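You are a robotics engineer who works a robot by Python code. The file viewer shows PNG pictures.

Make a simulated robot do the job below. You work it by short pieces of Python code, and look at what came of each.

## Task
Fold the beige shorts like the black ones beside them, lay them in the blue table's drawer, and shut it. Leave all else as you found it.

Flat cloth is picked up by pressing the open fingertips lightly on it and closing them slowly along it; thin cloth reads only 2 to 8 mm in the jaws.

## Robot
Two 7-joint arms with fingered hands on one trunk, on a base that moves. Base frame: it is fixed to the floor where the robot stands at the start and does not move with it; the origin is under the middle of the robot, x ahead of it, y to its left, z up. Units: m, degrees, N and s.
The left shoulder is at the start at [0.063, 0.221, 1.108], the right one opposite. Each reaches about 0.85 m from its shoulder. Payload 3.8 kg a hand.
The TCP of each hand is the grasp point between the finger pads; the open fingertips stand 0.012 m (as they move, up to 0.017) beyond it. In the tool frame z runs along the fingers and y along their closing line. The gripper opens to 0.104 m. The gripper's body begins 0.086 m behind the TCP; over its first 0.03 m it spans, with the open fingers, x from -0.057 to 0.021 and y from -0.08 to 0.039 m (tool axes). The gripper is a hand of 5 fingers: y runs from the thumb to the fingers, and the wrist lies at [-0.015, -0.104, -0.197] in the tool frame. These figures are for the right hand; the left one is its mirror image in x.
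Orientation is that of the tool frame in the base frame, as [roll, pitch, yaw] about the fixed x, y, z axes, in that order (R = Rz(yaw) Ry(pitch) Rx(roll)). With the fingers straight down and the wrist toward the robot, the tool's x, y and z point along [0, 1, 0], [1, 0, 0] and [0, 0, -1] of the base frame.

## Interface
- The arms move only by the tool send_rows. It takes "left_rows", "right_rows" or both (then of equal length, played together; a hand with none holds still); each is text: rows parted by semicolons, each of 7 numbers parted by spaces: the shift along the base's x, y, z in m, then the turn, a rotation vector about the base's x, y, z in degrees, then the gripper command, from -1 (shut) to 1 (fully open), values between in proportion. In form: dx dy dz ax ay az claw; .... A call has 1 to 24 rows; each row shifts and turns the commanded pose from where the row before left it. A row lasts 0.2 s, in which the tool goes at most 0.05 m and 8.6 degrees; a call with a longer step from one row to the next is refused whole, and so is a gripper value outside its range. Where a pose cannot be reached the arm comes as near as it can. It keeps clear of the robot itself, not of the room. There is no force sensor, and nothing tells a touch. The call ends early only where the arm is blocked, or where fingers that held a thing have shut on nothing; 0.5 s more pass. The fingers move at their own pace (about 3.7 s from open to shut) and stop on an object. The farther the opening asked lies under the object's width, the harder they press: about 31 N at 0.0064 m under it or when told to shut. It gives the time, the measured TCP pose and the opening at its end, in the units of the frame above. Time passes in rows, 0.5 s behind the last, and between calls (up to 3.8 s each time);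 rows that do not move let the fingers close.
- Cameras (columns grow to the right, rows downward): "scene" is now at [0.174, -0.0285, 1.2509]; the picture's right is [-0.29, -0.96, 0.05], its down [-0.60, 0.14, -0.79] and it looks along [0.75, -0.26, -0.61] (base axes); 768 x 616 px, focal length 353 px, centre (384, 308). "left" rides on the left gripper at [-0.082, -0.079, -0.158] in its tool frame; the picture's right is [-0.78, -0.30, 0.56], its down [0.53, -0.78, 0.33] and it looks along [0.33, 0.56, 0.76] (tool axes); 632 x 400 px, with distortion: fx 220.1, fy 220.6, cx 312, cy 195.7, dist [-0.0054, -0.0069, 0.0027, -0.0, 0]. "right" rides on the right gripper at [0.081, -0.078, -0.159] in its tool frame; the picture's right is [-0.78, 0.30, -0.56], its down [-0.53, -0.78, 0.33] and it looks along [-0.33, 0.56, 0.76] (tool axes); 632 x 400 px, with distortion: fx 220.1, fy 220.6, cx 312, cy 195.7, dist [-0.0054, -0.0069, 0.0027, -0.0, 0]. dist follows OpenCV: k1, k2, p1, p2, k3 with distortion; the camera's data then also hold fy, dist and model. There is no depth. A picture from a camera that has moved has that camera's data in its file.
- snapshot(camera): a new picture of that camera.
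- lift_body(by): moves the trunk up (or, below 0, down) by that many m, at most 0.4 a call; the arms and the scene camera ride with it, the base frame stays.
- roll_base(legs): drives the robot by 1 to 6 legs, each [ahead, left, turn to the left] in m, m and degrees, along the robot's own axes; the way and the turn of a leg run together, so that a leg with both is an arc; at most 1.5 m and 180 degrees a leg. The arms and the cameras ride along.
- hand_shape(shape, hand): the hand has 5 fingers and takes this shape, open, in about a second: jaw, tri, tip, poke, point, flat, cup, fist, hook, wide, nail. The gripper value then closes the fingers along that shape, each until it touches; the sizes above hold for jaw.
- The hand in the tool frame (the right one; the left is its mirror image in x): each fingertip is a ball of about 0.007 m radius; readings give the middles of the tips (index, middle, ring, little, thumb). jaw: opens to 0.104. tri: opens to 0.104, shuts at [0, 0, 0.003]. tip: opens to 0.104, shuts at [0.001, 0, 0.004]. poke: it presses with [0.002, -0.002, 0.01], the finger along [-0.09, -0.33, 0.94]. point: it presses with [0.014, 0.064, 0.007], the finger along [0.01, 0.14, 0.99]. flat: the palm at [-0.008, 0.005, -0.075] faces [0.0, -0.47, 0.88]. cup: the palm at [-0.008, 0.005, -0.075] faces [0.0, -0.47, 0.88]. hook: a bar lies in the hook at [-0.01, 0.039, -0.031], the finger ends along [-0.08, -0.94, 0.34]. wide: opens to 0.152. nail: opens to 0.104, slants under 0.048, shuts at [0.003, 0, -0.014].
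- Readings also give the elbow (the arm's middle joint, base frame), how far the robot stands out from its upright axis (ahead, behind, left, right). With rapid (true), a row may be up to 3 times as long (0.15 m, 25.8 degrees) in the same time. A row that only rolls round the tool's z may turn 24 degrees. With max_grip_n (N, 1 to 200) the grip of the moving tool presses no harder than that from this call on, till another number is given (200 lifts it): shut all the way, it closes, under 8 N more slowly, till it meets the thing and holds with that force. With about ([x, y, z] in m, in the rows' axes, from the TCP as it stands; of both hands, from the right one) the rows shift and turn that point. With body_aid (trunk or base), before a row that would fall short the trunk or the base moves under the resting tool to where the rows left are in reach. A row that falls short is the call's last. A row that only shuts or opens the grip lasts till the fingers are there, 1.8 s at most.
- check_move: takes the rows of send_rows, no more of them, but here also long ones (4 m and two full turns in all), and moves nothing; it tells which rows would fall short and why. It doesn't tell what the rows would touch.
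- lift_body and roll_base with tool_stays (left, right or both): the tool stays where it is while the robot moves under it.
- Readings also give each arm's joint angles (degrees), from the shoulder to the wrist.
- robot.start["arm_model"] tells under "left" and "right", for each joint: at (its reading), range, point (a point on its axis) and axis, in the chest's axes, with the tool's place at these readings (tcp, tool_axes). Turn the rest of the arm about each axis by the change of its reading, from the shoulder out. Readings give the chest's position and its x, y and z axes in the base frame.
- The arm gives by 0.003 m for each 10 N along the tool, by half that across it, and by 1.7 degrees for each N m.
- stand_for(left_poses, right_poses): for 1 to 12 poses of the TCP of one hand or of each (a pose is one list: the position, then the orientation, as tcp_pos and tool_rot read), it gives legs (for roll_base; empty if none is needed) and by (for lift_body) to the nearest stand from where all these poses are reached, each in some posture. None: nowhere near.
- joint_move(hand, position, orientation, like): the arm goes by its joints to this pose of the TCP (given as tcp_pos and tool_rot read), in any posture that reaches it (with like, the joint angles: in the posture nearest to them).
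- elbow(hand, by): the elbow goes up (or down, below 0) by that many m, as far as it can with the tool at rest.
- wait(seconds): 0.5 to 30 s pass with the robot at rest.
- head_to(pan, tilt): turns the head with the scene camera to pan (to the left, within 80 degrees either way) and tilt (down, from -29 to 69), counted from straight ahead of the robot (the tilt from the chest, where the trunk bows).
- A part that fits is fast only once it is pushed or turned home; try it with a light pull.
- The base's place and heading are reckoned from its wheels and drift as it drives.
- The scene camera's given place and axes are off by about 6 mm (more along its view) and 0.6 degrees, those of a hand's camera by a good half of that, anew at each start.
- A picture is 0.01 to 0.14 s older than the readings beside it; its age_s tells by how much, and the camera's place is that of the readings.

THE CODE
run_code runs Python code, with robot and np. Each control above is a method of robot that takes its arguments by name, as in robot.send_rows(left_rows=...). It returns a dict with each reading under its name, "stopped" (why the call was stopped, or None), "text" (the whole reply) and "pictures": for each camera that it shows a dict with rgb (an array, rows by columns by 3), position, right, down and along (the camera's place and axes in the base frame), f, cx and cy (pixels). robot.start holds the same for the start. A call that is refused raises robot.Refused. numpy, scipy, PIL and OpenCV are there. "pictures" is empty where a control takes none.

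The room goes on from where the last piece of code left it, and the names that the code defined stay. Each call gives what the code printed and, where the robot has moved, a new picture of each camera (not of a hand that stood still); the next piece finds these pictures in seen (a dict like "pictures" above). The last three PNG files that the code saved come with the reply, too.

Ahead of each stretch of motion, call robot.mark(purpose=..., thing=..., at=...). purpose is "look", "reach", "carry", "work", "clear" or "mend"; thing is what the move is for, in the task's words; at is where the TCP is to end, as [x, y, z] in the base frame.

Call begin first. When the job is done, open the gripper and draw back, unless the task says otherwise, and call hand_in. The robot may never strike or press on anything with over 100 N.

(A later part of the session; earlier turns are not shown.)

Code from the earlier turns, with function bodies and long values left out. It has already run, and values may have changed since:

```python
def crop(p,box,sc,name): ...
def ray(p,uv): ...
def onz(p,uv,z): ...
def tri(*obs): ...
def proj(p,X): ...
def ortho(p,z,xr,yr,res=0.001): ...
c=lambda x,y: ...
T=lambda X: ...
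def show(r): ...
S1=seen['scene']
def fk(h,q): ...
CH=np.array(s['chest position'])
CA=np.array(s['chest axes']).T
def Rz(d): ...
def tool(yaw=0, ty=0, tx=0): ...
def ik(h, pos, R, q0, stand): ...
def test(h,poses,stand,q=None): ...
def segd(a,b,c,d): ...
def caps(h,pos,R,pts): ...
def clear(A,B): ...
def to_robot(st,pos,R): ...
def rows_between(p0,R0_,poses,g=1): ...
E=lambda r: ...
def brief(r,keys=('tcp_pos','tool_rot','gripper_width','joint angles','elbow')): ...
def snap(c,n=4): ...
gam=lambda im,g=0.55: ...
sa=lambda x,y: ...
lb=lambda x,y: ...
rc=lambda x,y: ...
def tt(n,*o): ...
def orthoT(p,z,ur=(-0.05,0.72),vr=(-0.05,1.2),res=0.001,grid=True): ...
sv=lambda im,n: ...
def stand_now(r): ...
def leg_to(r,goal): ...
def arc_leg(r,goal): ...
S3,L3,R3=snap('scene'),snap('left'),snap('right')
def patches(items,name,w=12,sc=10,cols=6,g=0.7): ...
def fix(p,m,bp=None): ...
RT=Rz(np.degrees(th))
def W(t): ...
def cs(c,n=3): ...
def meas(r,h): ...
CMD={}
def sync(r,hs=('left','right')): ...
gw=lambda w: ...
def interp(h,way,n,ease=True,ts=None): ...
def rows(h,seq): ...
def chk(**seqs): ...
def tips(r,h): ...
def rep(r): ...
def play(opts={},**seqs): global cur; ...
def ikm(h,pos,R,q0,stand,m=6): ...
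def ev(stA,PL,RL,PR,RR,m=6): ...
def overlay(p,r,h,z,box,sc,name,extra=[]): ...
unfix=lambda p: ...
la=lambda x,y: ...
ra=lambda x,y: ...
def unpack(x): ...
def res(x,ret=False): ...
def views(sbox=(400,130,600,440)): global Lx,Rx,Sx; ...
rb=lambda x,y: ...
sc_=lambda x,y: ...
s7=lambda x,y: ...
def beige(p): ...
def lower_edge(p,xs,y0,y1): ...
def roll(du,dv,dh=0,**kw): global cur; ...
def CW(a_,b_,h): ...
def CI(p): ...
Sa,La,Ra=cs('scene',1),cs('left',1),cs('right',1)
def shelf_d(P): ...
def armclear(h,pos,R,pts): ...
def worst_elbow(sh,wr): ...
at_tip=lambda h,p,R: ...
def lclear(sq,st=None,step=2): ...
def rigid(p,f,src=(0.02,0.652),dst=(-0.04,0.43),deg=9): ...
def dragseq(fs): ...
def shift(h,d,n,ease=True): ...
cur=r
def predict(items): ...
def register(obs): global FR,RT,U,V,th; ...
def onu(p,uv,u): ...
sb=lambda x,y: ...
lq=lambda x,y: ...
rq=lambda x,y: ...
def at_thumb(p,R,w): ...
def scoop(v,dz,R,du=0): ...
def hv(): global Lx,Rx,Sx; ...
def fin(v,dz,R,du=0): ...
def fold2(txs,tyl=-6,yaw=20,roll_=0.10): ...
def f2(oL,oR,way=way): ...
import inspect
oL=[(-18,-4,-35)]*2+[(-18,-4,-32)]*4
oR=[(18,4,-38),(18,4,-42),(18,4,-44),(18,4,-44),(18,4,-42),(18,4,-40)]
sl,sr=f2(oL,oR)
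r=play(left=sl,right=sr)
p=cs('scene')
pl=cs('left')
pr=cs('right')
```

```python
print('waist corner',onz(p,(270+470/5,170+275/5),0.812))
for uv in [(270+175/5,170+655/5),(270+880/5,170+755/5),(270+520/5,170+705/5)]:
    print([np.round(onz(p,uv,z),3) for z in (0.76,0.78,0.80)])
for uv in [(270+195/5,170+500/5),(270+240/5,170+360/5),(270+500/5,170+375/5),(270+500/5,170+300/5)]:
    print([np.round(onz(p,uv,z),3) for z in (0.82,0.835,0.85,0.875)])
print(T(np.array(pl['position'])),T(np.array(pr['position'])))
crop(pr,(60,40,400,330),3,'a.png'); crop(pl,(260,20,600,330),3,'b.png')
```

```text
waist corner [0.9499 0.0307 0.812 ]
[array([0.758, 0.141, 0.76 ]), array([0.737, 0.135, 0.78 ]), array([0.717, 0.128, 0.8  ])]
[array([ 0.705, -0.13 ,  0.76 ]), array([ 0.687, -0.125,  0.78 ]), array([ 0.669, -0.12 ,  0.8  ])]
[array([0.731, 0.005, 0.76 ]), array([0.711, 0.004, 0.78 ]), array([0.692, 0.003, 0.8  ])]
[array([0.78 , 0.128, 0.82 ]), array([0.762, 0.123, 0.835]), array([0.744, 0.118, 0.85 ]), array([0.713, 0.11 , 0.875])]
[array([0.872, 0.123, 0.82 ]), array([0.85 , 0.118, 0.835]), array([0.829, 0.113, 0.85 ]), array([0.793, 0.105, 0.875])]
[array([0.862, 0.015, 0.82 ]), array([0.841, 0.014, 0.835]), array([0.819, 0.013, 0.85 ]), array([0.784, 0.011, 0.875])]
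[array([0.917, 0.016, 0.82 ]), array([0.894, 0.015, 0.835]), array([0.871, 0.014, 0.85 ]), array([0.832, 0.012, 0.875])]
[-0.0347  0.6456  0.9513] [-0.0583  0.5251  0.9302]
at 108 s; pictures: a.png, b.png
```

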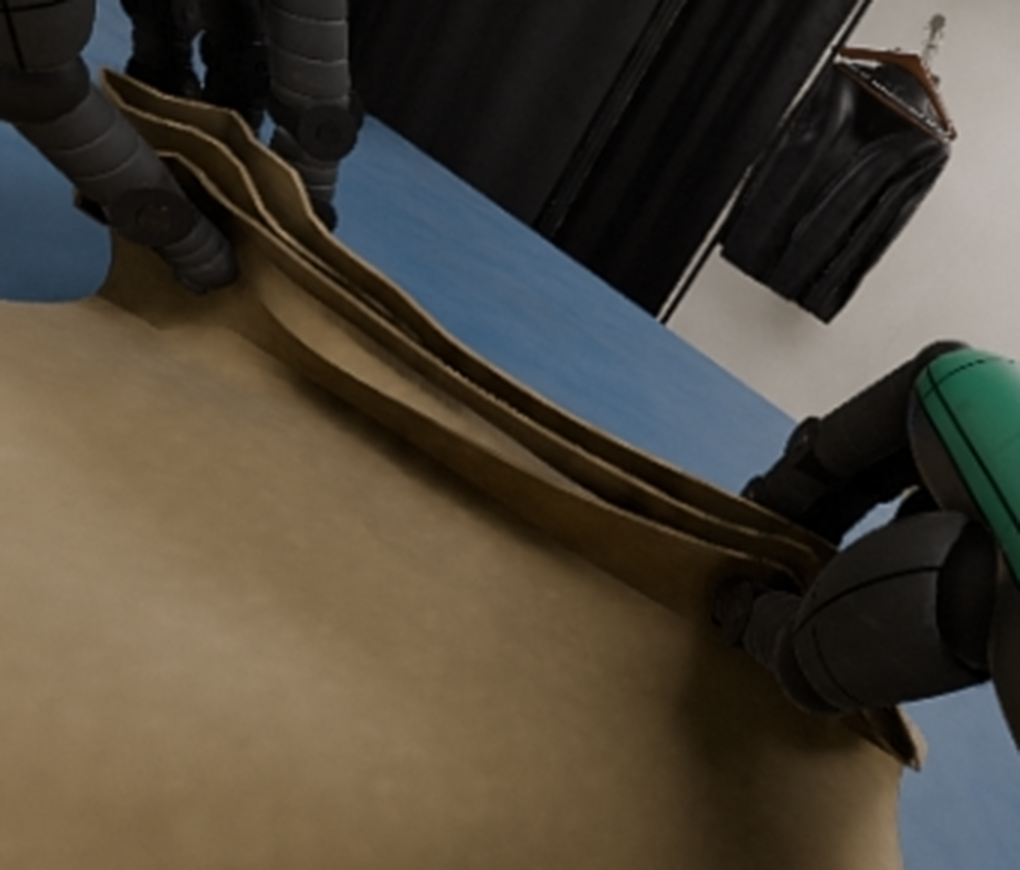

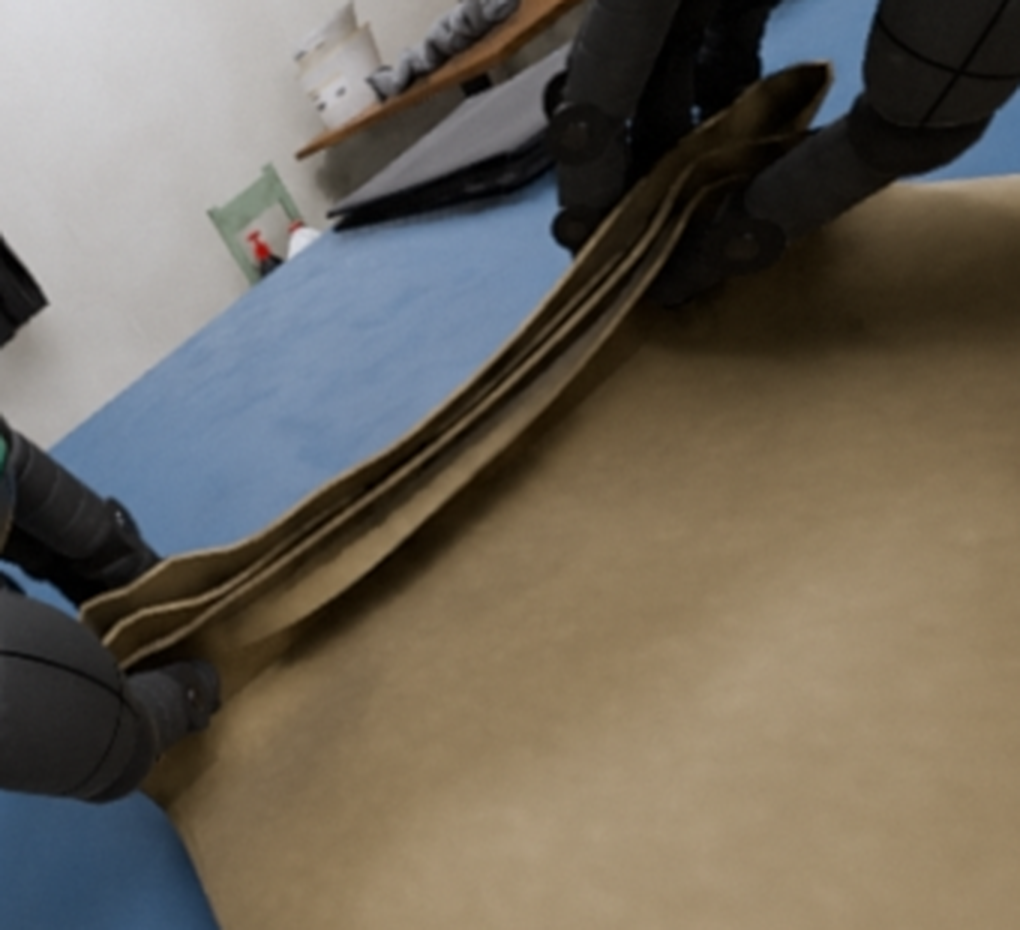

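```python
oz=lambda p,uv,z: np.round(T(onz(p,uv,z)),3)
print('waist corner',oz(p,(270+470/5,170+275/5),0.812))
for uv in [(270+175/5,170+655/5),(270+880/5,170+755/5),(270+520/5,170+705/5)]:
    print([oz(p,uv,z) for z in (0.76,0.78,0.80)])
for uv in [(270+195/5,170+500/5),(270+240/5,170+360/5),(270+500/5,170+375/5),(270+500/5,170+300/5)]:
    print([oz(p,uv,z) for z in (0.82,0.835,0.85,0.875)])
print('table edge',oz(p,(270+100/5,170+525/5),0.803),oz(p,(270+950/5,170+680/5),0.803))
```

```text
waist corner [0.203 0.624 0.812]
[array([-0.01 ,  0.683,  0.76 ]), array([-0.028,  0.672,  0.78 ]), array([-0.047,  0.66 ,  0.8  ])]
[array([0.007, 0.407, 0.76 ]), array([-0.012,  0.407,  0.78 ]), array([-0.031,  0.407,  0.8  ])]
[array([-0.002,  0.544,  0.76 ]), array([-0.021,  0.539,  0.78 ]), array([-0.039,  0.533,  0.8  ])]
[array([0.015, 0.676, 0.82 ]), array([-0.002,  0.666,  0.835]), array([-0.018,  0.657,  0.85 ]), array([-0.046,  0.641,  0.875])]
[array([0.105, 0.694, 0.82 ]), array([0.085, 0.684, 0.835]), array([0.065, 0.674, 0.85 ]), array([0.032, 0.657, 0.875])]
[array([0.122, 0.587, 0.82 ]), array([0.102, 0.58 , 0.835]), array([0.082, 0.574, 0.85 ]), array([0.048, 0.564, 0.875])]
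[array([0.176, 0.602, 0.82 ]), array([0.153, 0.595, 0.835]), array([0.131, 0.588, 0.85 ]), array([0.094, 0.577, 0.875])]
table edge [0.01  0.716 0.803] [0.009 0.388 0.803]
at 108 s; pictures: none, as the robot has not moved
```

```python
tl=tips(cur,'left')[4]; tr=tips(cur,'right')[4]
RL=CMD['left'][1]; RR=CMD['right'][1]
print(at_thumb(tl,RL,0.003),CMD['left'][0]); print(at_thumb(tr,RR,0.006),CMD['right'][0])
def rel(h,t0,R,zz,us,ws):
    out=[]
    for u,z,w in zip(us,zz,ws):
        a=at_thumb(np.array([u,t0[1],z]),R,w)
        out.append(a)
    return out
print(gw(0.0),gw(0.05))
print(at_thumb(np.array([0.18,tl[1],0.847]),RL,0.05))
```

```text
[0.1268 0.6661 0.8532] [0.125 0.667 0.855]
[0.1278 0.5043 0.8582] [0.125 0.501 0.853]
-1.0 -0.038461538461538325
[0.2059 0.6608 0.8672]
at 108 s; pictures: none, as the robot has not moved
```

```python
tt('hook L',(p,(270+240/5,170+360/5)),(pr,(60+100/3,40+297/3)),(pl,(317,290)))
tt('hem L tip',(p,(270+232/5,170+238/5)),(pr,(60+105/3,40+70/3)),(pl,(260+80/3,20+607/3)))
us=[0.124,0.128,0.135,0.143,0.152,0.161,0.170,0.178,0.185,0.187,0.18]
ws=[0.009,0.015,0.02,0.026,0.031,0.037,0.042,0.047,0.052,0.057,0.06]
dz=[0,0,0,0,0,0,0,0,0.002,0.015,0.04]
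def relseq(t0,R0,R1,z0,z1):
    out=[]
    from scipy.spatial.transform import Rotation as Ro, Slerp
    S=Slerp([0,1],Ro.from_matrix([R0,R1]))
    n=len(us)
    for i,(u,w,d) in enumerate(zip(us,ws,dz)):
        R=S(min(1,(i+1)/8)).as_matrix()
        z=z0+(z1-z0)*min(1,(i+1)/4)+d
        out.append((at_thumb(np.array([u,t0[1],z]),R,w),R,gw(w)))
    return out
sl=relseq(tl,RL,RL,0.847,0.847); sr=relseq(tr,RR,RR,0.845,0.842)
for a,b in zip(sl,sr): print(np.round(a[0],3),np.round(b[0],3),round(a[2],2))
print(chk(left=sl,right=sr))
```

```text
hook L [0.1047 0.6936 0.8232] [0.0026, 0.002, 0.0043]
hem L tip [0.0701 0.6703 0.898 ] [0.003, 0.01, 0.0081]
[0.133 0.665 0.856] [0.132 0.505 0.855] -0.83
[0.14  0.665 0.858] [0.138 0.505 0.856] -0.71
[0.149 0.664 0.859] [0.147 0.506 0.857] -0.62
[0.159 0.663 0.861] [0.157 0.506 0.858] -0.5
[0.17  0.663 0.862] [0.168 0.507 0.86 ] -0.4
[0.182 0.662 0.864] [0.179 0.507 0.862] -0.29
[0.193 0.662 0.865] [0.19  0.508 0.863] -0.19
[0.203 0.661 0.866] [0.2   0.508 0.865] -0.1
[0.212 0.661 0.87 ] [0.209 0.509 0.868] 0.0
[0.216 0.66  0.884] [0.213 0.509 0.883] 0.1
[0.21 0.66 0.91] [0.207 0.509 0.909] 0.15
left 11 max step 0.026 0.0
right 11 max step 0.027 0.0
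left hand would fall short: row 4, 5, 6, 7, 8, 9 (row 4: the arm is stretched; short by 0.005 m and 0.0 degrees; the last pose is in reach with the trunk moved by -0.1 m; with body_aid the robot looks for a place from which the rows are in reach)
left fingertips at the last pose, as now bent (base frame): [[0.971, 0.054, 0.909], [0.977, 0.068, 0.908], [0.981, 0.086, 0.906], [0.985, 0.102, 0.917], [0.96, 0.066, 0.901]]
right fingertips at the last pose, as now bent (base frame): [[0.935, -0.074, 0.913], [0.935, -0.092, 0.911], [0.931, -0.109, 0.91], [0.926, -0.125, 0.919], [0.922, -0.079, 0.903]]
None
at 108 s; pictures: scene
```

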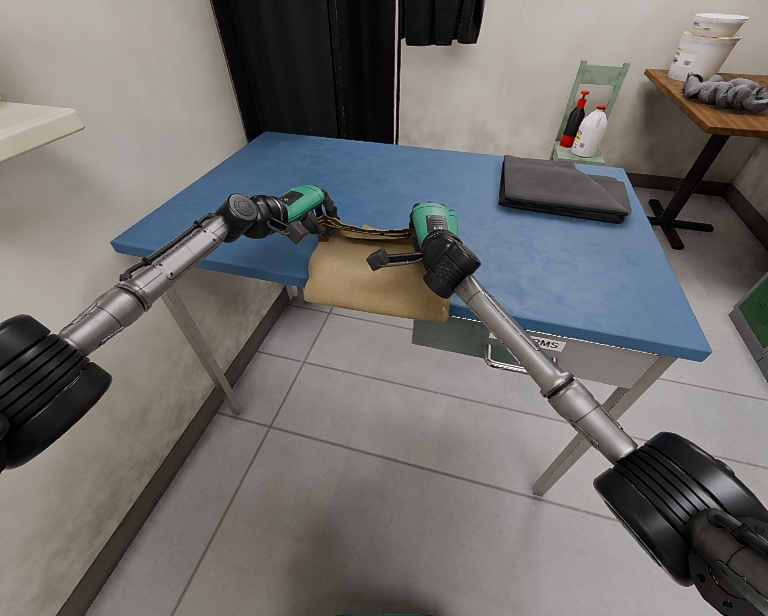

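```python
for tx in (-45,-52,-58):
    sl=relseq(tl,RL,tool(-18,-4,tx),0.847,0.845); sr=relseq(tr,RR,tool(18,4,-44),0.845,0.840)
    print(tx); chk(left=sl,right=sr)
```

```text
-45
left 11 max step 0.027 1.6
right 11 max step 0.027 0.5
left hand would fall short: row 5, 6, 7, 8, 9 (row 5: the arm is stretched; short by 0.008 m and 1.0 degrees; the last pose is in reach with the trunk moved by -0.15 m; with body_aid the robot looks for a place from which the rows are in reach)
left fingertips at the last pose, as now bent (base frame): [[0.966, 0.058, 0.916], [0.972, 0.071, 0.914], [0.977, 0.09, 0.91], [0.978, 0.107, 0.92], [0.957, 0.069, 0.905]]
right fingertips at the last pose, as now bent (base frame): [[0.933, -0.075, 0.913], [0.932, -0.093, 0.912], [0.928, -0.11, 0.91], [0.922, -0.125, 0.919], [0.92, -0.08, 0.903]]
-52
left 11 max step 0.027 2.5
right 11 max step 0.027 0.5
left hand would fall short: row 5, 6, 7, 8, 9 (row 5: the arm is stretched; short by 0.005 m and 1.0 degrees; the last pose is in reach with the trunk moved by -0.15 m; with body_aid the robot looks for a place from which the rows are in reach)
left fingertips at the last pose, as now bent (base frame): [[0.963, 0.06, 0.92], [0.969, 0.074, 0.918], [0.973, 0.092, 0.913], [0.974, 0.11, 0.922], [0.955, 0.07, 0.907]]
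right fingertips at the last pose, as now bent (base frame): [[0.933, -0.075, 0.913], [0.932, -0.093, 0.912], [0.928, -0.11, 0.91], [0.922, -0.125, 0.919], [0.92, -0.08, 0.903]]
-58
left 11 max step 0.027 3.3
right 11 max step 0.027 0.5
left hand would fall short: row 5, 6, 7, 8, 9 (row 5: the arm is stretched; short by 0.004 m and 1.0 degrees; the last pose is in reach with the trunk moved by -0.15 m; with body_aid the robot looks for a place from which the rows are in reach)
left fingertips at the last pose, as now bent (base frame): [[0.96, 0.062, 0.922], [0.966, 0.076, 0.92], [0.971, 0.094, 0.915], [0.971, 0.112, 0.923], [0.953, 0.072, 0.909]]
right fingertips at the last pose, as now bent (base frame): [[0.933, -0.075, 0.913], [0.932, -0.093, 0.912], [0.928, -0.11, 0.91], [0.922, -0.125, 0.919], [0.92, -0.08, 0.903]]
at 108 s; pictures: scene
```

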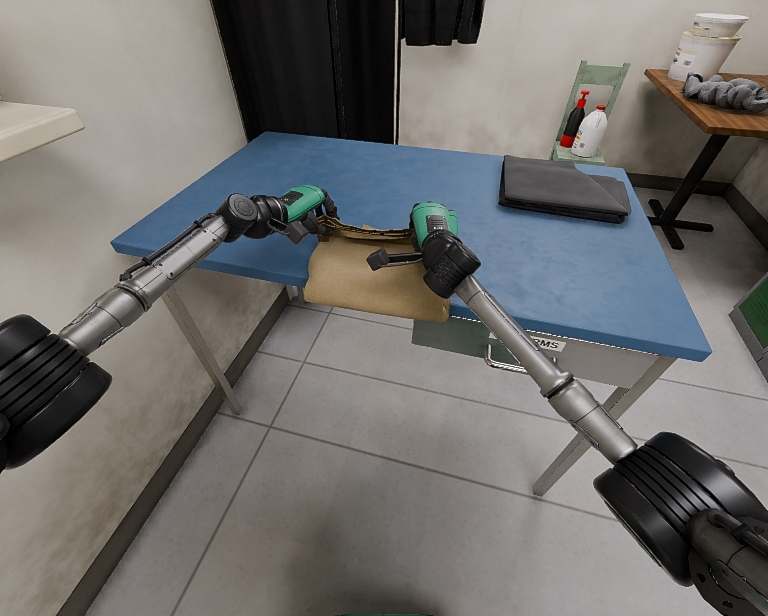

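```python
import io,contextlib
def q(**k):
    b=io.StringIO()
    with contextlib.redirect_stdout(b): chk(**k)
    return [l for l in b.getvalue().split('\n') if 'fingertips' not in l and 'max step' not in l and l]
for yaw,tx in ((-8,-55),(-5,-62),(-10,-66),(0,-55)):
    sl=relseq(tl,RL,tool(yaw,-4,tx),0.847,0.845); sr=relseq(tr,RR,tool(18,4,-44),0.845,0.840)
    print(yaw,tx,q(left=sl,right=sr))
```

```text
-8 -55 ['left hand would fall short: row 7, 8, 9 (row 7: the arm is stretched; short by 0.008 m and 2.0 degrees; the last pose is in reach with the trunk moved by -0.1 m; with body_aid the robot looks for a place from which the rows are in reach)']
-5 -62 ['left hand would fall short: row 7, 8, 9 (row 7: the arm is stretched; short by 0.004 m and 2.0 degrees; the last pose is in reach with the trunk moved by -0.1 m; with body_aid the robot looks for a place from which the rows are in reach)']
-10 -66 ['left hand would fall short: row 6, 7, 8, 9 (row 6: the arm is stretched; short by 0.003 m and 1.0 degrees; the last pose is in reach with the trunk moved by -0.1 m; with body_aid the robot looks for a place from which the rows are in reach)']
0 -55 ['left hand would fall short: row 8, 9 (row 8: the arm is stretched; short by 0.005 m and 2.0 degrees; another posture of the arm reaches the last pose; with body_aid the robot looks for a place from which the rows are in reach)']
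at 108 s; pictures: scene
```

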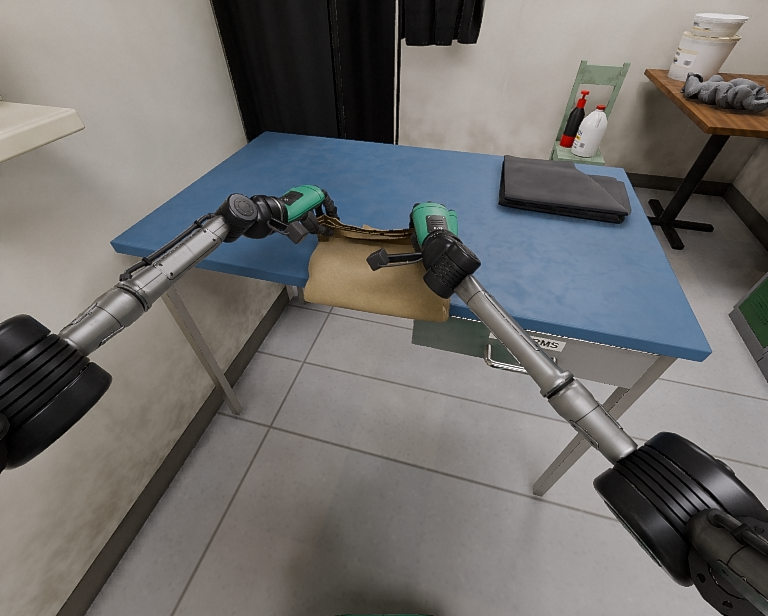

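```python
us=[0.124,0.128,0.134,0.141,0.148,0.154,0.159,0.162,0.163,0.163,0.155]
sl=relseq(tl,RL,tool(-7,-4,-54),0.847,0.845)
us=[0.124,0.128,0.134,0.141,0.149,0.157,0.165,0.172,0.177,0.178,0.17]
sr=relseq(tr,RR,tool(18,4,-44),0.845,0.840)
res=q(left=sl,right=sr); print(res)
if res==['every row is in reach']:
    robot.mark(purpose="clear", thing="beige shorts", at=W(sr[-1][0]).tolist())
    r=play(left=sl,right=sr)
    print(r['stopped'])
```

```text
['every row is in reach']
t 111.8 stopped None stand [-0.616  0.363 14.828] chest z 1.1162
left [0.1761 0.668  0.9161] err mm [ 0.8  0.4 -1.7] rot [-0.1  0.  -0.2] w 0.0574 elbow [-0.369  0.68   0.965] [66.0, 6.2, -25.8, 40.0, 111.7, -10.6, -82.9]
right [0.1964 0.5094 0.9082] err mm [ 1.4  0.6 -0.6] rot [-0.3  0.1  0.1] w 0.0574 elbow [-0.254  0.217  0.952] [63.6, 6.6, -38.5, 56.4, 161.1, 29.3, -123.3]
None
at 112 s; pictures: scene, right, left
```

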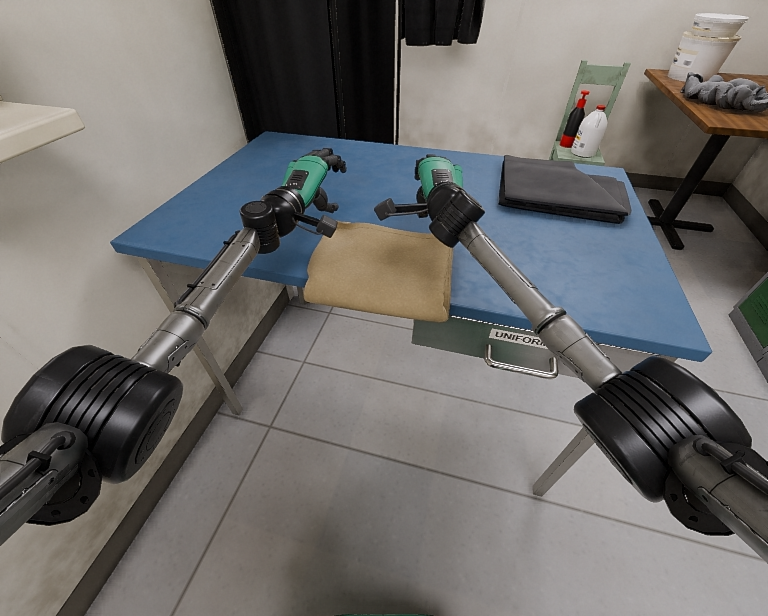

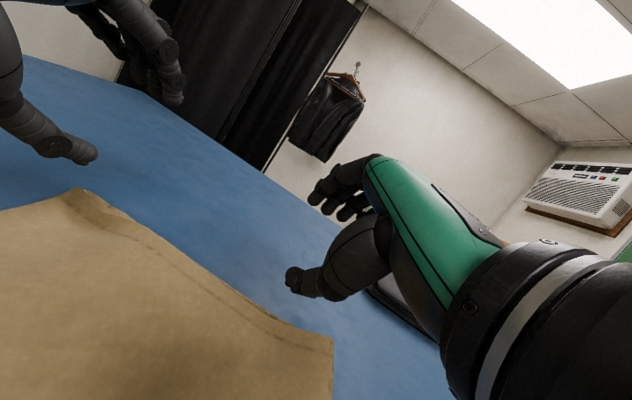

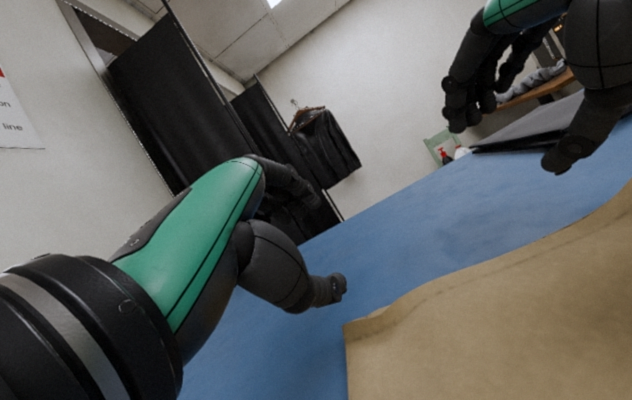

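```python
p=cs('scene'); pl=cs('left'); pr=cs('right')
crop(p,(280,190,480,340),5,'a.png')
im=orthoT(p,0.828,(-0.1,0.72),(-0.05,0.8),0.001)
sv(im,'b.png') if isinstance(im,np.ndarray) else im.save('b.png')
tt('hemL',(pl,(343,325)),(pr,(77,187)))
print(oz(pr,(333,339),0.83),oz(pr,(333,339),0.82))
print([oz(pr,uv,0.83) for uv in [(100,197),(150,228),(200,265),(250,300),(300,328)]])
print([oz(pl,uv,0.83) for uv in [(370,315),(420,287),(500,257),(580,218),(630,182)]])
```

```text
hemL [0.1612 0.6836 0.8477] [0.0009, 0.0009]
[0.2  0.43 0.83] [0.213 0.423 0.82 ]
[array([0.187, 0.686, 0.83 ]), array([0.189, 0.634, 0.83 ]), array([0.185, 0.576, 0.83 ]), array([0.183, 0.52 , 0.83 ]), array([0.188, 0.467, 0.83 ])]
[array([0.188, 0.668, 0.83 ]), array([0.196, 0.617, 0.83 ]), array([0.19, 0.55, 0.83]), array([0.192, 0.486, 0.83 ]), array([0.206, 0.432, 0.83 ])]
at 112 s; pictures: a.png, b.png
```

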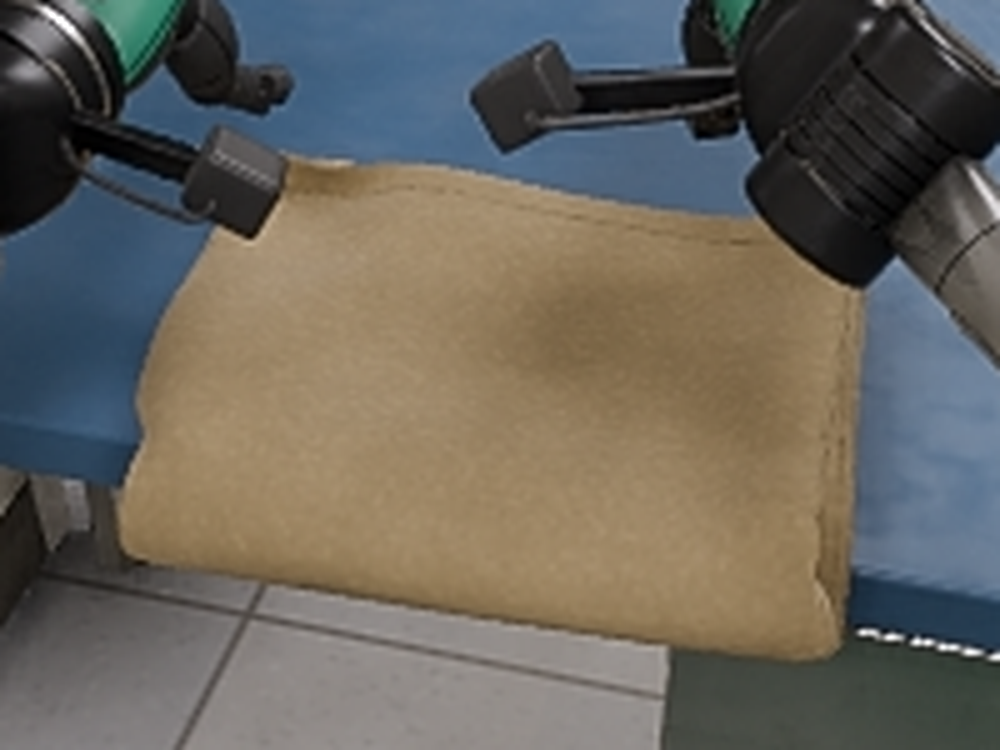

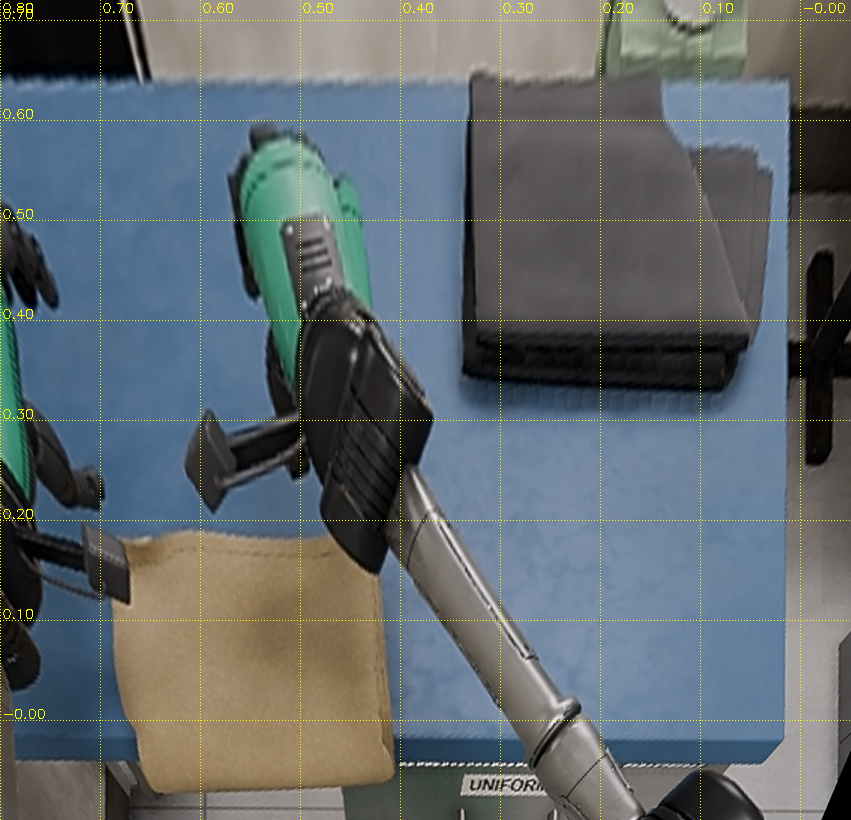

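```python
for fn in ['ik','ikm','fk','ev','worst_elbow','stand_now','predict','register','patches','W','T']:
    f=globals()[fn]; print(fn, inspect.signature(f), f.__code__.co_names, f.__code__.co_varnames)
print(T(np.zeros(3)))
am=robot.start['arm_model']
for h in ('right','left'):
    print(h, am[h] if not isinstance(am[h],dict) else {k:v for k,v in am[h].items()})
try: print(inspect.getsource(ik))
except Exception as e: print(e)
```

```text
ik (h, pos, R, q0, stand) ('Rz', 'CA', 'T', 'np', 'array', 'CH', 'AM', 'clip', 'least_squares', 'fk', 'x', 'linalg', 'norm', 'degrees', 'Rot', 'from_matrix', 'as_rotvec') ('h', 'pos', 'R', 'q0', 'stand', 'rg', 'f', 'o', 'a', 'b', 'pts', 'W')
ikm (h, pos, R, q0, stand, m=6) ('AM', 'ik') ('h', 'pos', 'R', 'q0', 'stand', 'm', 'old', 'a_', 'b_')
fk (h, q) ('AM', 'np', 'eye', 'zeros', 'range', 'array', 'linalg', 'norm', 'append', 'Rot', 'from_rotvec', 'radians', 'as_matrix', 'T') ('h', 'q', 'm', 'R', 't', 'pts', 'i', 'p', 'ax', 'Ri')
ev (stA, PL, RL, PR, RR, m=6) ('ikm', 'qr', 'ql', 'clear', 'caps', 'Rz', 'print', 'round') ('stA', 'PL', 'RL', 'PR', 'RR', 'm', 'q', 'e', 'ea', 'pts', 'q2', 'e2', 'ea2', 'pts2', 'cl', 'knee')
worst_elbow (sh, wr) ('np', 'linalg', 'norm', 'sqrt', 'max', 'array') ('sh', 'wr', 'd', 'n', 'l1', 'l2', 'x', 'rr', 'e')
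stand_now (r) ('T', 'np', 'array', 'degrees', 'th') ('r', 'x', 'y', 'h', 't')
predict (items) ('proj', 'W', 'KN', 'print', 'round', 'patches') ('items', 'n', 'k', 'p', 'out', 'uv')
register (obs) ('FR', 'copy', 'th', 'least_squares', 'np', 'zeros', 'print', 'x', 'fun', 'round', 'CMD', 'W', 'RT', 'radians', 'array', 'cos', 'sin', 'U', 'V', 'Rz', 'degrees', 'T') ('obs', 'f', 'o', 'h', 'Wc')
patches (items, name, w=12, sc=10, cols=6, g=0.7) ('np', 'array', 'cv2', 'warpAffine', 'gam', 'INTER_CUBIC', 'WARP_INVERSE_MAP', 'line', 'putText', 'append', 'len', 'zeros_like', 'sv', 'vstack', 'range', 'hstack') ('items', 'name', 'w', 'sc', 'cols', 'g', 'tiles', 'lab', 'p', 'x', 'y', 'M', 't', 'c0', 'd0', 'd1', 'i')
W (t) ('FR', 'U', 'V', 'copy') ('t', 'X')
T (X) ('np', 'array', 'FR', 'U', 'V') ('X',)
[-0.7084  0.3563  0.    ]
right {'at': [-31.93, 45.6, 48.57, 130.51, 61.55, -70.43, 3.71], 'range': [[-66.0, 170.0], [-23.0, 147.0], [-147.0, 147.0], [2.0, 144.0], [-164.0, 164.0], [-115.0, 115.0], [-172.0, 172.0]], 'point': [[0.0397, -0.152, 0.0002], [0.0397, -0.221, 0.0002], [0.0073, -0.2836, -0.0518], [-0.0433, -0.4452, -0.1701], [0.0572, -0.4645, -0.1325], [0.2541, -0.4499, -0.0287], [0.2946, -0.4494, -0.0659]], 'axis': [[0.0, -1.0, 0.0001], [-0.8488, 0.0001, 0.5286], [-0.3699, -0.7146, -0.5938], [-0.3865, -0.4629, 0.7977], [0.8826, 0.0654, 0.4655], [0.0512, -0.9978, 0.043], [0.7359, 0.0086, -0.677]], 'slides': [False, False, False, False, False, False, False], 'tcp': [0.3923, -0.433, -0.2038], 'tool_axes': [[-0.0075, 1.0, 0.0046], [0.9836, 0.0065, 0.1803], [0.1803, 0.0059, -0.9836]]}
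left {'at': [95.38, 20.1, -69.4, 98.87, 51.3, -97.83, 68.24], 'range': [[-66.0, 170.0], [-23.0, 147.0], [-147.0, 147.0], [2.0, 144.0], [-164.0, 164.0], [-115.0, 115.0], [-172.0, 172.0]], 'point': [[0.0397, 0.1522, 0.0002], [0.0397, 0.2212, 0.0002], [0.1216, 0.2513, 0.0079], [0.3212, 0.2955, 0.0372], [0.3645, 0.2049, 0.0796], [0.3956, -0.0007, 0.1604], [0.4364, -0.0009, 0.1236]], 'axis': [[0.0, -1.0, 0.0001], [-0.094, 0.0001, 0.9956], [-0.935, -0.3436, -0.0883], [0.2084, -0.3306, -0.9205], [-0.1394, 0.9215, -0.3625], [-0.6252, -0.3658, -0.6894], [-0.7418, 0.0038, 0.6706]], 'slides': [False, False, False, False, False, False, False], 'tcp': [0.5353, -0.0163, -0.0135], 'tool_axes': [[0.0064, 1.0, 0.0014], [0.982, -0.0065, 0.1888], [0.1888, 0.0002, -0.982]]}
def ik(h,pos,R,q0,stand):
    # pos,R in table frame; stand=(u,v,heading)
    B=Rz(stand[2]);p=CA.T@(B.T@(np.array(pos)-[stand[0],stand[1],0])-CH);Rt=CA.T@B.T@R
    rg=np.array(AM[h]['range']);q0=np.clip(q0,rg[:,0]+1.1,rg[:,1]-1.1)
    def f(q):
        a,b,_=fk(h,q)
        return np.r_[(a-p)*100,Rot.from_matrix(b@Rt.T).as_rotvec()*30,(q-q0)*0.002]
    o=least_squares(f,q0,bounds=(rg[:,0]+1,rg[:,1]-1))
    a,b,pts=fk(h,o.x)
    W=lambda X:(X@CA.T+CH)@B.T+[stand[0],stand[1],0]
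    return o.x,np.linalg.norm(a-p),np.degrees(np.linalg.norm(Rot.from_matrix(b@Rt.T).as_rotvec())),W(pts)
at 112 s; pictures: none, as the robot has not moved
```

```python
def simu(h,way,q,st,m=6):
    for p_,R_ in way:
        q,e,ea,pts=ikm(h,p_,R_,q,st,m)
        sx=-1 if h=='left' else 1
        cam=np.array(p_)+R_@[sx*0.081,-0.078,-0.159]
        print(np.round(p_,2),'e %.3f %.1f'%(e,ea),q.round(0),'elb',pts[3].round(2),'wr',pts[5].round(2),'cam',cam.round(2))
    return q
st=(-0.70,0.41,0)
wayR=[((-0.08,0.26,0.90),tool(0,0,-30)),((-0.05,0.26,0.76),tool(0,0,-30)),((-0.025,0.26,0.70),tool(0,0,-30)),((-0.15,0.26,0.70),tool(0,0,-22)),((-0.28,0.26,0.70),tool(0,0,-12)),((-0.38,0.26,0.70),tool(0,0,-5)),
((-0.36,0.26,0.82),tool(0,0,-10)),((-0.15,0.48,0.85),tool(15,0,-40)),((-0.02,0.50,0.79),tool(18,0,-52)),((0.05,0.50,1.05),tool(18,0,-30)),((-0.22,0.22,1.05),tool(18,0,-15)),((-0.25,0.22,0.90),tool(18,0,-15)),((-0.05,0.22,0.72),tool(18,0,-30))]
q1=simu('right',wayR,np.array([10,30,0,100,0,-50,30.]),st)
print()
wayL=[((-0.15,0.67,0.85),tool(-18,0,-40)),((-0.02,0.66,0.79),tool(-18,0,-52)),((0.05,0.66,1.05),tool(-18,0,-30)),((-0.22,0.38,1.05),tool(-18,0,-15)),((-0.25,0.38,0.90),tool(-18,0,-15)),((-0.05,0.38,0.72),tool(-18,0,-30))]
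q2=simu('left',wayL,np.array(cur['left_joint angles']),st)
```

```text
[-0.08  0.26  0.9 ] e 0.000 0.0 [ 29.  16. -19. 115.  -4. -65.  26.] elb [-0.52  0.12  0.85] wr [-0.27  0.24  1.02] cam [-0.23  0.34  1.  ]
[-0.05  0.26  0.76] e 0.000 0.0 [ 23.  12. -20.  95. -14. -41.  32.] elb [-0.55  0.14  0.83] wr [-0.24  0.24  0.88] cam [-0.2   0.34  0.86]
[-0.02  0.26  0.7 ] e 0.000 0.0 [ 27.   8. -19.  79. -20. -30.  36.] elb [-0.53  0.16  0.84] wr [-0.21  0.24  0.82] cam [-0.17  0.34  0.8 ]
[-0.15  0.26  0.7 ] e 0.000 0.0 [  7.  15. -20. 107. -15. -45.  33.] elb [-0.63  0.12  0.82] wr [-0.32  0.24  0.84] cam [-0.28  0.34  0.82]
[-0.28  0.26  0.7 ] e 0.000 0.0 [-12.  20. -19. 129. -14. -57.  32.] elb [-0.72  0.1   0.84] wr [-0.42  0.24  0.87] cam [-0.39  0.34  0.84]
[-0.38  0.26  0.7 ] e 0.014 0.3 [-28.  19. -19. 138. -19. -59.  31.] elb [-0.79  0.1   0.87] wr [-0.49  0.25  0.88] cam [-0.47  0.34  0.85]
[-0.36  0.26  0.82] e 0.082 6.0 [-14. -15. -19. 138. -29. -73.   1.] elb [-0.73  0.28  0.84] wr [-0.42  0.29  0.96] cam [-0.46  0.34  0.96]
[-0.15  0.48  0.85] e 0.000 0.0 [  6. -17. -29. 110. -29. -37.  10.] elb [-0.63  0.29  0.83] wr [-0.35  0.41  0.93] cam [-0.33  0.52  0.92]
[-0.02  0.5   0.79] e 0.000 0.0 [ 29. -17. -19.  68. -81.  -6.  72.] elb [-0.52  0.28  0.85] wr [-0.22  0.42  0.83] cam [-0.21  0.52  0.83]
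[0.05 0.5  1.05] e 0.000 0.0 [ 75. -17. -20.  60.  -1. -58.  13.] elb [-0.38  0.28  1.01] wr [-0.13  0.43  1.17] cam [-0.11  0.53  1.15]
[-0.22  0.22  1.05] e 0.000 0.0 [  47.   27.   -2.  134.   42. -109.   15.] elb [-0.46  0.06  0.92] wr [-0.36  0.16  1.21] cam [-0.36  0.26  1.18]
[-0.25  0.22  0.9 ] e 0.020 2.2 [ 14.  41.  -2. 138.  39. -77.  17.] elb [-0.6  -0.    0.89] wr [-0.36  0.15  1.06] cam [-0.39  0.26  1.03]
[-0.05  0.22  0.72] e 0.000 0.0 [ 25.  26. -20.  86.  33. -24.  -4.] elb [-0.54  0.07  0.86] wr [-0.23  0.15  0.84] cam [-0.21  0.25  0.82]

[-0.15  0.67  0.85] e 0.000 0.0 [  4.   7.  18. 120.  51. -49. -38.] elb [-0.64  0.68  0.82] wr [-0.34  0.75  0.93] cam [-0.33  0.64  0.92]
[-0.02  0.66  0.79] e 0.000 0.0 [ 25.  -1.  20.  81.  76. -38. -81.] elb [-0.54  0.63  0.83] wr [-0.22  0.74  0.83] cam [-0.21  0.64  0.83]
[0.05 0.66 1.05] e 0.000 0.0 [ 67.   7.   9.  76.  26. -72. -24.] elb [-0.38  0.67  0.97] wr [-0.13  0.73  1.17] cam [-0.11  0.63  1.15]
[-0.22  0.38  1.05] e 0.000 0.0 [  68.   10.  -42.  122.   24. -109.   42.] elb [-0.38  0.66  0.97] wr [-0.36  0.44  1.21] cam [-0.36  0.34  1.18]
[-0.25  0.38  0.9 ] e 0.000 0.0 [ 49.  23. -56. 131.   9. -93.  49.] elb [-0.45  0.72  0.9 ] wr [-0.39  0.44  1.06] cam [-0.39  0.34  1.03]
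[-0.05  0.38  0.72] e 0.000 0.0 [ 46.  15. -59.  77. -16. -35.  61.] elb [-0.46  0.68  0.88] wr [-0.23  0.45  0.84] cam [-0.21  0.35  0.82]
at 112 s; pictures: none, as the robot has not moved
```

```python
for j4 in (30,40,50,130,138,143):
    _,_,pts=fk('right',np.array([20,10,0,j4,0,0,0.])); print(j4,np.linalg.norm(pts[5]-pts[1]).round(3),end='; ')
print()
def wrist(h,p_,R_): return np.array(p_)+R_@[(-0.015 if h=='right' else 0.015),-0.104,-0.197]
def sh(h,st): 
    X=np.array([0.0397,-0.221 if h=='right' else 0.221,0.0002])
    return (X@CA.T+CH)@Rz(st[2]).T+[st[0],st[1],0]
keys={'right':[((-0.025,0.26,0.70),tool(0,0,-32)),((-0.375,0.26,0.70),tool(0,0,-15)),((-0.375,0.26,0.79),tool(0,0,-5)),((0.0,0.50,0.79),tool(18,0,-52)),((-0.29,0.215,0.92),tool(18,0,-10)),((-0.03,0.215,0.72),tool(18,0,-35))],
'left':[((0.0,0.655,0.79),tool(-18,0,-52)),((-0.29,0.375,0.92),tool(-18,0,-10)),((-0.03,0.375,0.72),tool(-18,0,-35))]}
out=[]
for u in np.arange(-0.80,-0.67,0.02):
  for v in np.arange(0.40,0.57,0.02):
    for hd in range(-20,16,5):
        st=(u,v,hd); d={h:[np.linalg.norm(wrist(h,*k)-sh(h,st)) for k in keys[h]] for h in keys}
        al=d['right']+d['left']
        out.append((min(min(al)-0.25,0.625-max(al)),st,np.round(d['right'],2),np.round(d['left'],2),sh('left',st)[1].round(2)))
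out.sort(key=lambda x:-x[0])
for o in out[:25]: print(round(o[0],3),np.round(o[1],2),*o[2:])
```

```text
30 0.614; 40 0.603; 50 0.587; 130 0.317; 138 0.279; 143 0.255; 
0.016 [ -0.72   0.56 -15.  ] [0.59 0.32 0.27 0.59 0.35 0.61] [0.49 0.38 0.57] 0.76
0.016 [ -0.7    0.56 -20.  ] [0.59 0.32 0.27 0.59 0.35 0.61] [0.46 0.35 0.54] 0.75
0.016 [ -0.74   0.56 -10.  ] [0.59 0.32 0.27 0.59 0.35 0.61] [0.52 0.4  0.6 ] 0.77
0.015 [ -0.74   0.54 -10.  ] [0.58 0.32 0.26 0.59 0.34 0.6 ] [0.52 0.39 0.59] 0.75
0.015 [ -0.7    0.54 -20.  ] [0.58 0.32 0.26 0.59 0.34 0.6 ] [0.46 0.33 0.53] 0.73
0.015 [ -0.72   0.54 -15.  ] [0.58 0.32 0.26 0.59 0.34 0.6 ] [0.49 0.36 0.56] 0.74
0.011 [ -0.74   0.52 -10.  ] [0.58 0.31 0.26 0.6  0.33 0.6 ] [0.52 0.37 0.58] 0.73
0.011 [ -0.7    0.52 -20.  ] [0.58 0.31 0.26 0.6  0.33 0.6 ] [0.46 0.31 0.52] 0.71
0.01 [ -0.72   0.52 -15.  ] [0.58 0.31 0.26 0.6  0.33 0.6 ] [0.49 0.34 0.55] 0.72
0.01 [ -0.74   0.52 -15.  ] [0.6  0.33 0.28 0.61 0.35 0.61] [0.5  0.35 0.57] 0.72
0.01 [ -0.72   0.52 -20.  ] [0.6  0.33 0.28 0.61 0.35 0.61] [0.47 0.32 0.53] 0.71
0.01 [ -0.76   0.52 -10.  ] [0.6  0.33 0.28 0.61 0.35 0.61] [0.53 0.38 0.6 ] 0.73
0.01 [-0.76  0.52 -5.  ] [0.58 0.31 0.26 0.6  0.33 0.6 ] [0.55 0.4  0.61] 0.73
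0.008 [-0.76  0.5  -5.  ] [0.58 0.31 0.26 0.6  0.32 0.59] [0.55 0.39 0.61] 0.71
0.008 [-0.78  0.44  0.  ] [0.58 0.31 0.26 0.62 0.31 0.58] [0.59 0.38 0.62] 0.66
0.008 [ -0.74   0.5  -10.  ] [0.58 0.31 0.26 0.6  0.32 0.59] [0.52 0.36 0.57] 0.71
0.008 [ -0.7   0.5 -20. ] [0.58 0.31 0.26 0.6  0.32 0.59] [0.46 0.3  0.51] 0.69
0.008 [ -0.72   0.5  -15.  ] [0.58 0.31 0.26 0.6  0.32 0.59] [0.49 0.32 0.54] 0.7
0.007 [ -0.7    0.46 -20.  ] [0.58 0.31 0.26 0.61 0.31 0.59] [0.47 0.26 0.49] 0.65
0.007 [ -0.72   0.46 -15.  ] [0.58 0.31 0.26 0.61 0.31 0.59] [0.49 0.29 0.52] 0.66
0.007 [-0.76  0.44 -5.  ] [0.58 0.31 0.26 0.62 0.31 0.58] [0.56 0.34 0.58] 0.65
0.007 [ -0.74   0.46 -10.  ] [0.58 0.31 0.26 0.61 0.31 0.59] [0.52 0.33 0.56] 0.67
0.007 [-0.76  0.46 -5.  ] [0.58 0.31 0.26 0.61 0.31 0.59] [0.55 0.36 0.59] 0.67
0.007 [-0.76  0.48 -5.  ] [0.58 0.31 0.26 0.61 0.32 0.59] [0.55 0.37 0.6 ] 0.69
0.007 [ -0.7    0.48 -20.  ] [0.58 0.31 0.26 0.61 0.32 0.59] [0.46 0.28 0.5 ] 0.67
at 112 s; pictures: none, as the robot has not moved
```

```python
found=[]
def scan(n,o,d=0):
    if isinstance(o,dict):
        if 'rgb' in o and 'along' in o: found.append((n,o)); return
        if d<2:
            for k,v_ in list(o.items()): scan(n+'.'+str(k),v_,d+1)
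for n,o in list(globals().items()):
    if not n.startswith('__') and n not in('found',): scan(n,o)
scan('start',robot.start)
tgt=W(np.array([-1.05,0.65,0.0]))
for n,o in found:
    a=RT.T@np.array(o['along']); d=tgt-np.array(o['position']); c=d@np.array(o['along'])/np.linalg.norm(d)
    if c>0.2: print(n,o['rgb'].shape,T(np.array(o['position'])).round(2),a.round(2),round(np.degrees(np.arccos(c))))
print(len(found))
```

```text
seen.scene (616, 768, 3) [-0.45  0.41  1.24] [ 0.68  0.18 -0.71] 68
s.pictures.scene (616, 768, 3) [-0.53  0.37  1.25] [ 0.79 -0.07 -0.61] 76
s.pictures.left (400, 632, 3) [-0.23  0.38  1.16] [ 0.46  0.46 -0.76] 64
p (616, 768, 3) [-0.45  0.41  1.25] [ 0.68  0.17 -0.71] 68
P0.scene (616, 768, 3) [-0.53  0.37  1.25] [ 0.79 -0.07 -0.61] 76
P0.left (400, 632, 3) [-0.23  0.38  1.16] [ 0.46  0.46 -0.76] 64
S (616, 768, 3) [-0.53  0.37  1.25] [ 0.79 -0.07 -0.61] 76
L (400, 632, 3) [-0.23  0.38  1.16] [ 0.46  0.46 -0.76] 64
S1 (616, 768, 3) [-0.57  0.39  1.21] [ 0.35  0.09 -0.93] 42
L2 (400, 632, 3) [0.16 0.41 1.16] [ 0.45  0.47 -0.76] 75
S3 (616, 768, 3) [-0.09  0.49  1.23] [ 0.6   0.16 -0.78] 75
L3 (400, 632, 3) [0.18 0.66 1.16] [ 0.17  0.63 -0.76] 67
PIC.S0 (616, 768, 3) [-0.53  0.37  1.25] [ 0.79 -0.07 -0.61] 76
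PIC.L0 (400, 632, 3) [-0.23  0.38  1.16] [ 0.46  0.46 -0.76] 64
PIC.S1 (616, 768, 3) [-0.57  0.39  1.21] [ 0.35  0.09 -0.93] 42
PIC.L2 (400, 632, 3) [0.16 0.41 1.16] [ 0.45  0.47 -0.76] 75
PIC.S3 (616, 768, 3) [-0.09  0.49  1.23] [ 0.6   0.16 -0.78] 75
PIC.L3 (400, 632, 3) [0.18 0.66 1.16] [ 0.17  0.63 -0.76] 67
PIC.S4 (616, 768, 3) [-0.09  0.49  1.23] [ 0.6   0.16 -0.78] 75
PIC.S5 (616, 768, 3) [-0.1   0.53  1.23] [ 0.56  0.27 -0.78] 73
S4 (616, 768, 3) [-0.09  0.48  1.24] [ 0.61  0.15 -0.78] 75
S5 (616, 768, 3) [-0.11  0.53  1.24] [ 0.57  0.27 -0.78] 73
S6 (616, 768, 3) [-0.11  0.53  1.24] [ 0.57  0.26 -0.78] 73
Sx (616, 768, 3) [-0.46  0.41  1.25] [ 0.68  0.17 -0.71] 68
Sa (616, 768, 3) [-0.23  0.36  1.24] [ 0.57  0.26 -0.78] 68
La (400, 632, 3) [-0.02  0.57  1.18] [ 0.33 -0.68 -0.66] 76
Sprev (616, 768, 3) [-0.23  0.36  1.24] [ 0.57  0.26 -0.78] 68
Lf (400, 632, 3) [-0.23  0.38  1.16] [ 0.46  0.46 -0.76] 64
start.pictures.scene (616, 768, 3) [-0.53  0.37  1.25] [ 0.79 -0.07 -0.61] 76
start.pictures.left (400, 632, 3) [-0.23  0.38  1.16] [ 0.46  0.46 -0.76] 64
59
at 112 s; pictures: none, as the robot has not moved
```

```python
for n,o in found:
    a=RT.T@np.array(o['along'])
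    print(n,T(np.array(o['position'])).round(2),a.round(2))
```

```text
seen.scene [-0.45  0.41  1.24] [ 0.68  0.18 -0.71]
seen.right [0.01 0.53 0.97] [ 0.98 -0.02 -0.19]
seen.left [-0.01  0.61  0.95] [ 0.98  0.21 -0.02]
s.pictures.scene [-0.53  0.37  1.25] [ 0.79 -0.07 -0.61]
s.pictures.right [-0.34  0.09  1.  ] [ 0.62 -0.18 -0.77]
s.pictures.left [-0.23  0.38  1.16] [ 0.46  0.46 -0.76]
p [-0.45  0.41  1.25] [ 0.68  0.17 -0.71]
P0.scene [-0.53  0.37  1.25] [ 0.79 -0.07 -0.61]
P0.right [-0.34  0.09  1.  ] [ 0.62 -0.18 -0.77]
P0.left [-0.23  0.38  1.16] [ 0.46  0.46 -0.76]
S [-0.53  0.37  1.25] [ 0.79 -0.07 -0.61]
L [-0.23  0.38  1.16] [ 0.46  0.46 -0.76]
R_ [-0.34  0.09  1.  ] [ 0.62 -0.18 -0.77]
S1 [-0.57  0.39  1.21] [ 0.35  0.09 -0.93]
pr [0.01 0.53 0.97] [ 0.98 -0.03 -0.19]
pl [-0.    0.62  0.95] [ 0.98  0.21 -0.03]
S2 [-0.15  0.39  1.24] [ 0.69 -0.17 -0.7 ]
L2 [0.16 0.41 1.16] [ 0.45  0.47 -0.76]
R2 [0.09 0.13 1.12] [ 0.62 -0.17 -0.77]
S3 [-0.09  0.49  1.23] [ 0.6   0.16 -0.78]
L3 [0.18 0.66 1.16] [ 0.17  0.63 -0.76]
R3 [0.25 0.38 1.12] [ 0.62  0.15 -0.77]
PIC.S0 [-0.53  0.37  1.25] [ 0.79 -0.07 -0.61]
PIC.L0 [-0.23  0.38  1.16] [ 0.46  0.46 -0.76]
PIC.R0 [-0.34  0.09  1.  ] [ 0.62 -0.18 -0.77]
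PIC.S1 [-0.57  0.39  1.21] [ 0.35  0.09 -0.93]
PIC.S2 [-0.15  0.39  1.24] [ 0.69 -0.17 -0.7 ]
PIC.L2 [0.16 0.41 1.16] [ 0.45  0.47 -0.76]
PIC.R2 [0.09 0.13 1.12] [ 0.62 -0.17 -0.77]
PIC.S3 [-0.09  0.49  1.23] [ 0.6   0.16 -0.78]
PIC.L3 [0.18 0.66 1.16] [ 0.17  0.63 -0.76]
PIC.R3 [0.25 0.38 1.12] [ 0.62  0.15 -0.77]
PIC.S4 [-0.09  0.49  1.23] [ 0.6   0.16 -0.78]
PIC.L4 [0.06 0.56 1.01] [ 0.4  -0.51 -0.76]
PIC.R4 [0.45 0.54 1.01] [ 0.5   0.47 -0.73]
PIC.S5 [-0.1   0.53  1.23] [ 0.56  0.27 -0.78]
PIC.L5 [0.06 0.56 1.01] [ 0.4  -0.51 -0.76]
PIC.R5 [0.45 0.54 1.01] [ 0.5   0.47 -0.73]
S4 [-0.09  0.48  1.24] [ 0.61  0.15 -0.78]
L4 [0.06 0.56 1.  ] [ 0.4  -0.5  -0.76]
R4 [0.45 0.54 1.02] [ 0.51  0.47 -0.72]
S5 [-0.11  0.53  1.24] [ 0.57  0.27 -0.78]
L5 [0.06 0.56 1.  ] [ 0.4  -0.5  -0.76]
R5 [0.45 0.54 1.02] [ 0.51  0.47 -0.72]
S6 [-0.11  0.53  1.24] [ 0.57  0.26 -0.78]
L6 [0.07 0.56 0.97] [ 0.39 -0.51 -0.77]
R6 [0.46 0.53 0.97] [ 0.46  0.55 -0.7 ]
Sx [-0.46  0.41  1.25] [ 0.68  0.17 -0.71]
Lx [-0.31  0.65  1.06] [ 0.94  0.02 -0.33]
Rx [-0.33  0.53  1.05] [ 0.95 -0.03 -0.32]
Rprev [0.45 0.48 0.99] [ 0.49  0.61 -0.63]
Sa [-0.23  0.36  1.24] [ 0.57  0.26 -0.78]
La [-0.02  0.57  1.18] [ 0.33 -0.68 -0.66]
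Ra [0.29 0.37 1.08] [ 0.61  0.47 -0.64]
Sprev [-0.23  0.36  1.24] [ 0.57  0.26 -0.78]
Lf [-0.23  0.38  1.16] [ 0.46  0.46 -0.76]
start.pictures.scene [-0.53  0.37  1.25] [ 0.79 -0.07 -0.61]
start.pictures.right [-0.34  0.09  1.  ] [ 0.62 -0.18 -0.77]
start.pictures.left [-0.23  0.38  1.16] [ 0.46  0.46 -0.76]
at 112 s; pictures: none, as the robot has not moved
```

```python
sv(S1['rgb'],'a.png'); sv(gam(La['rgb']),'b.png'); sv(gam(L3['rgb']),'c.png')
```

```text
at 112 s; pictures: a.png, b.png, c.png
```

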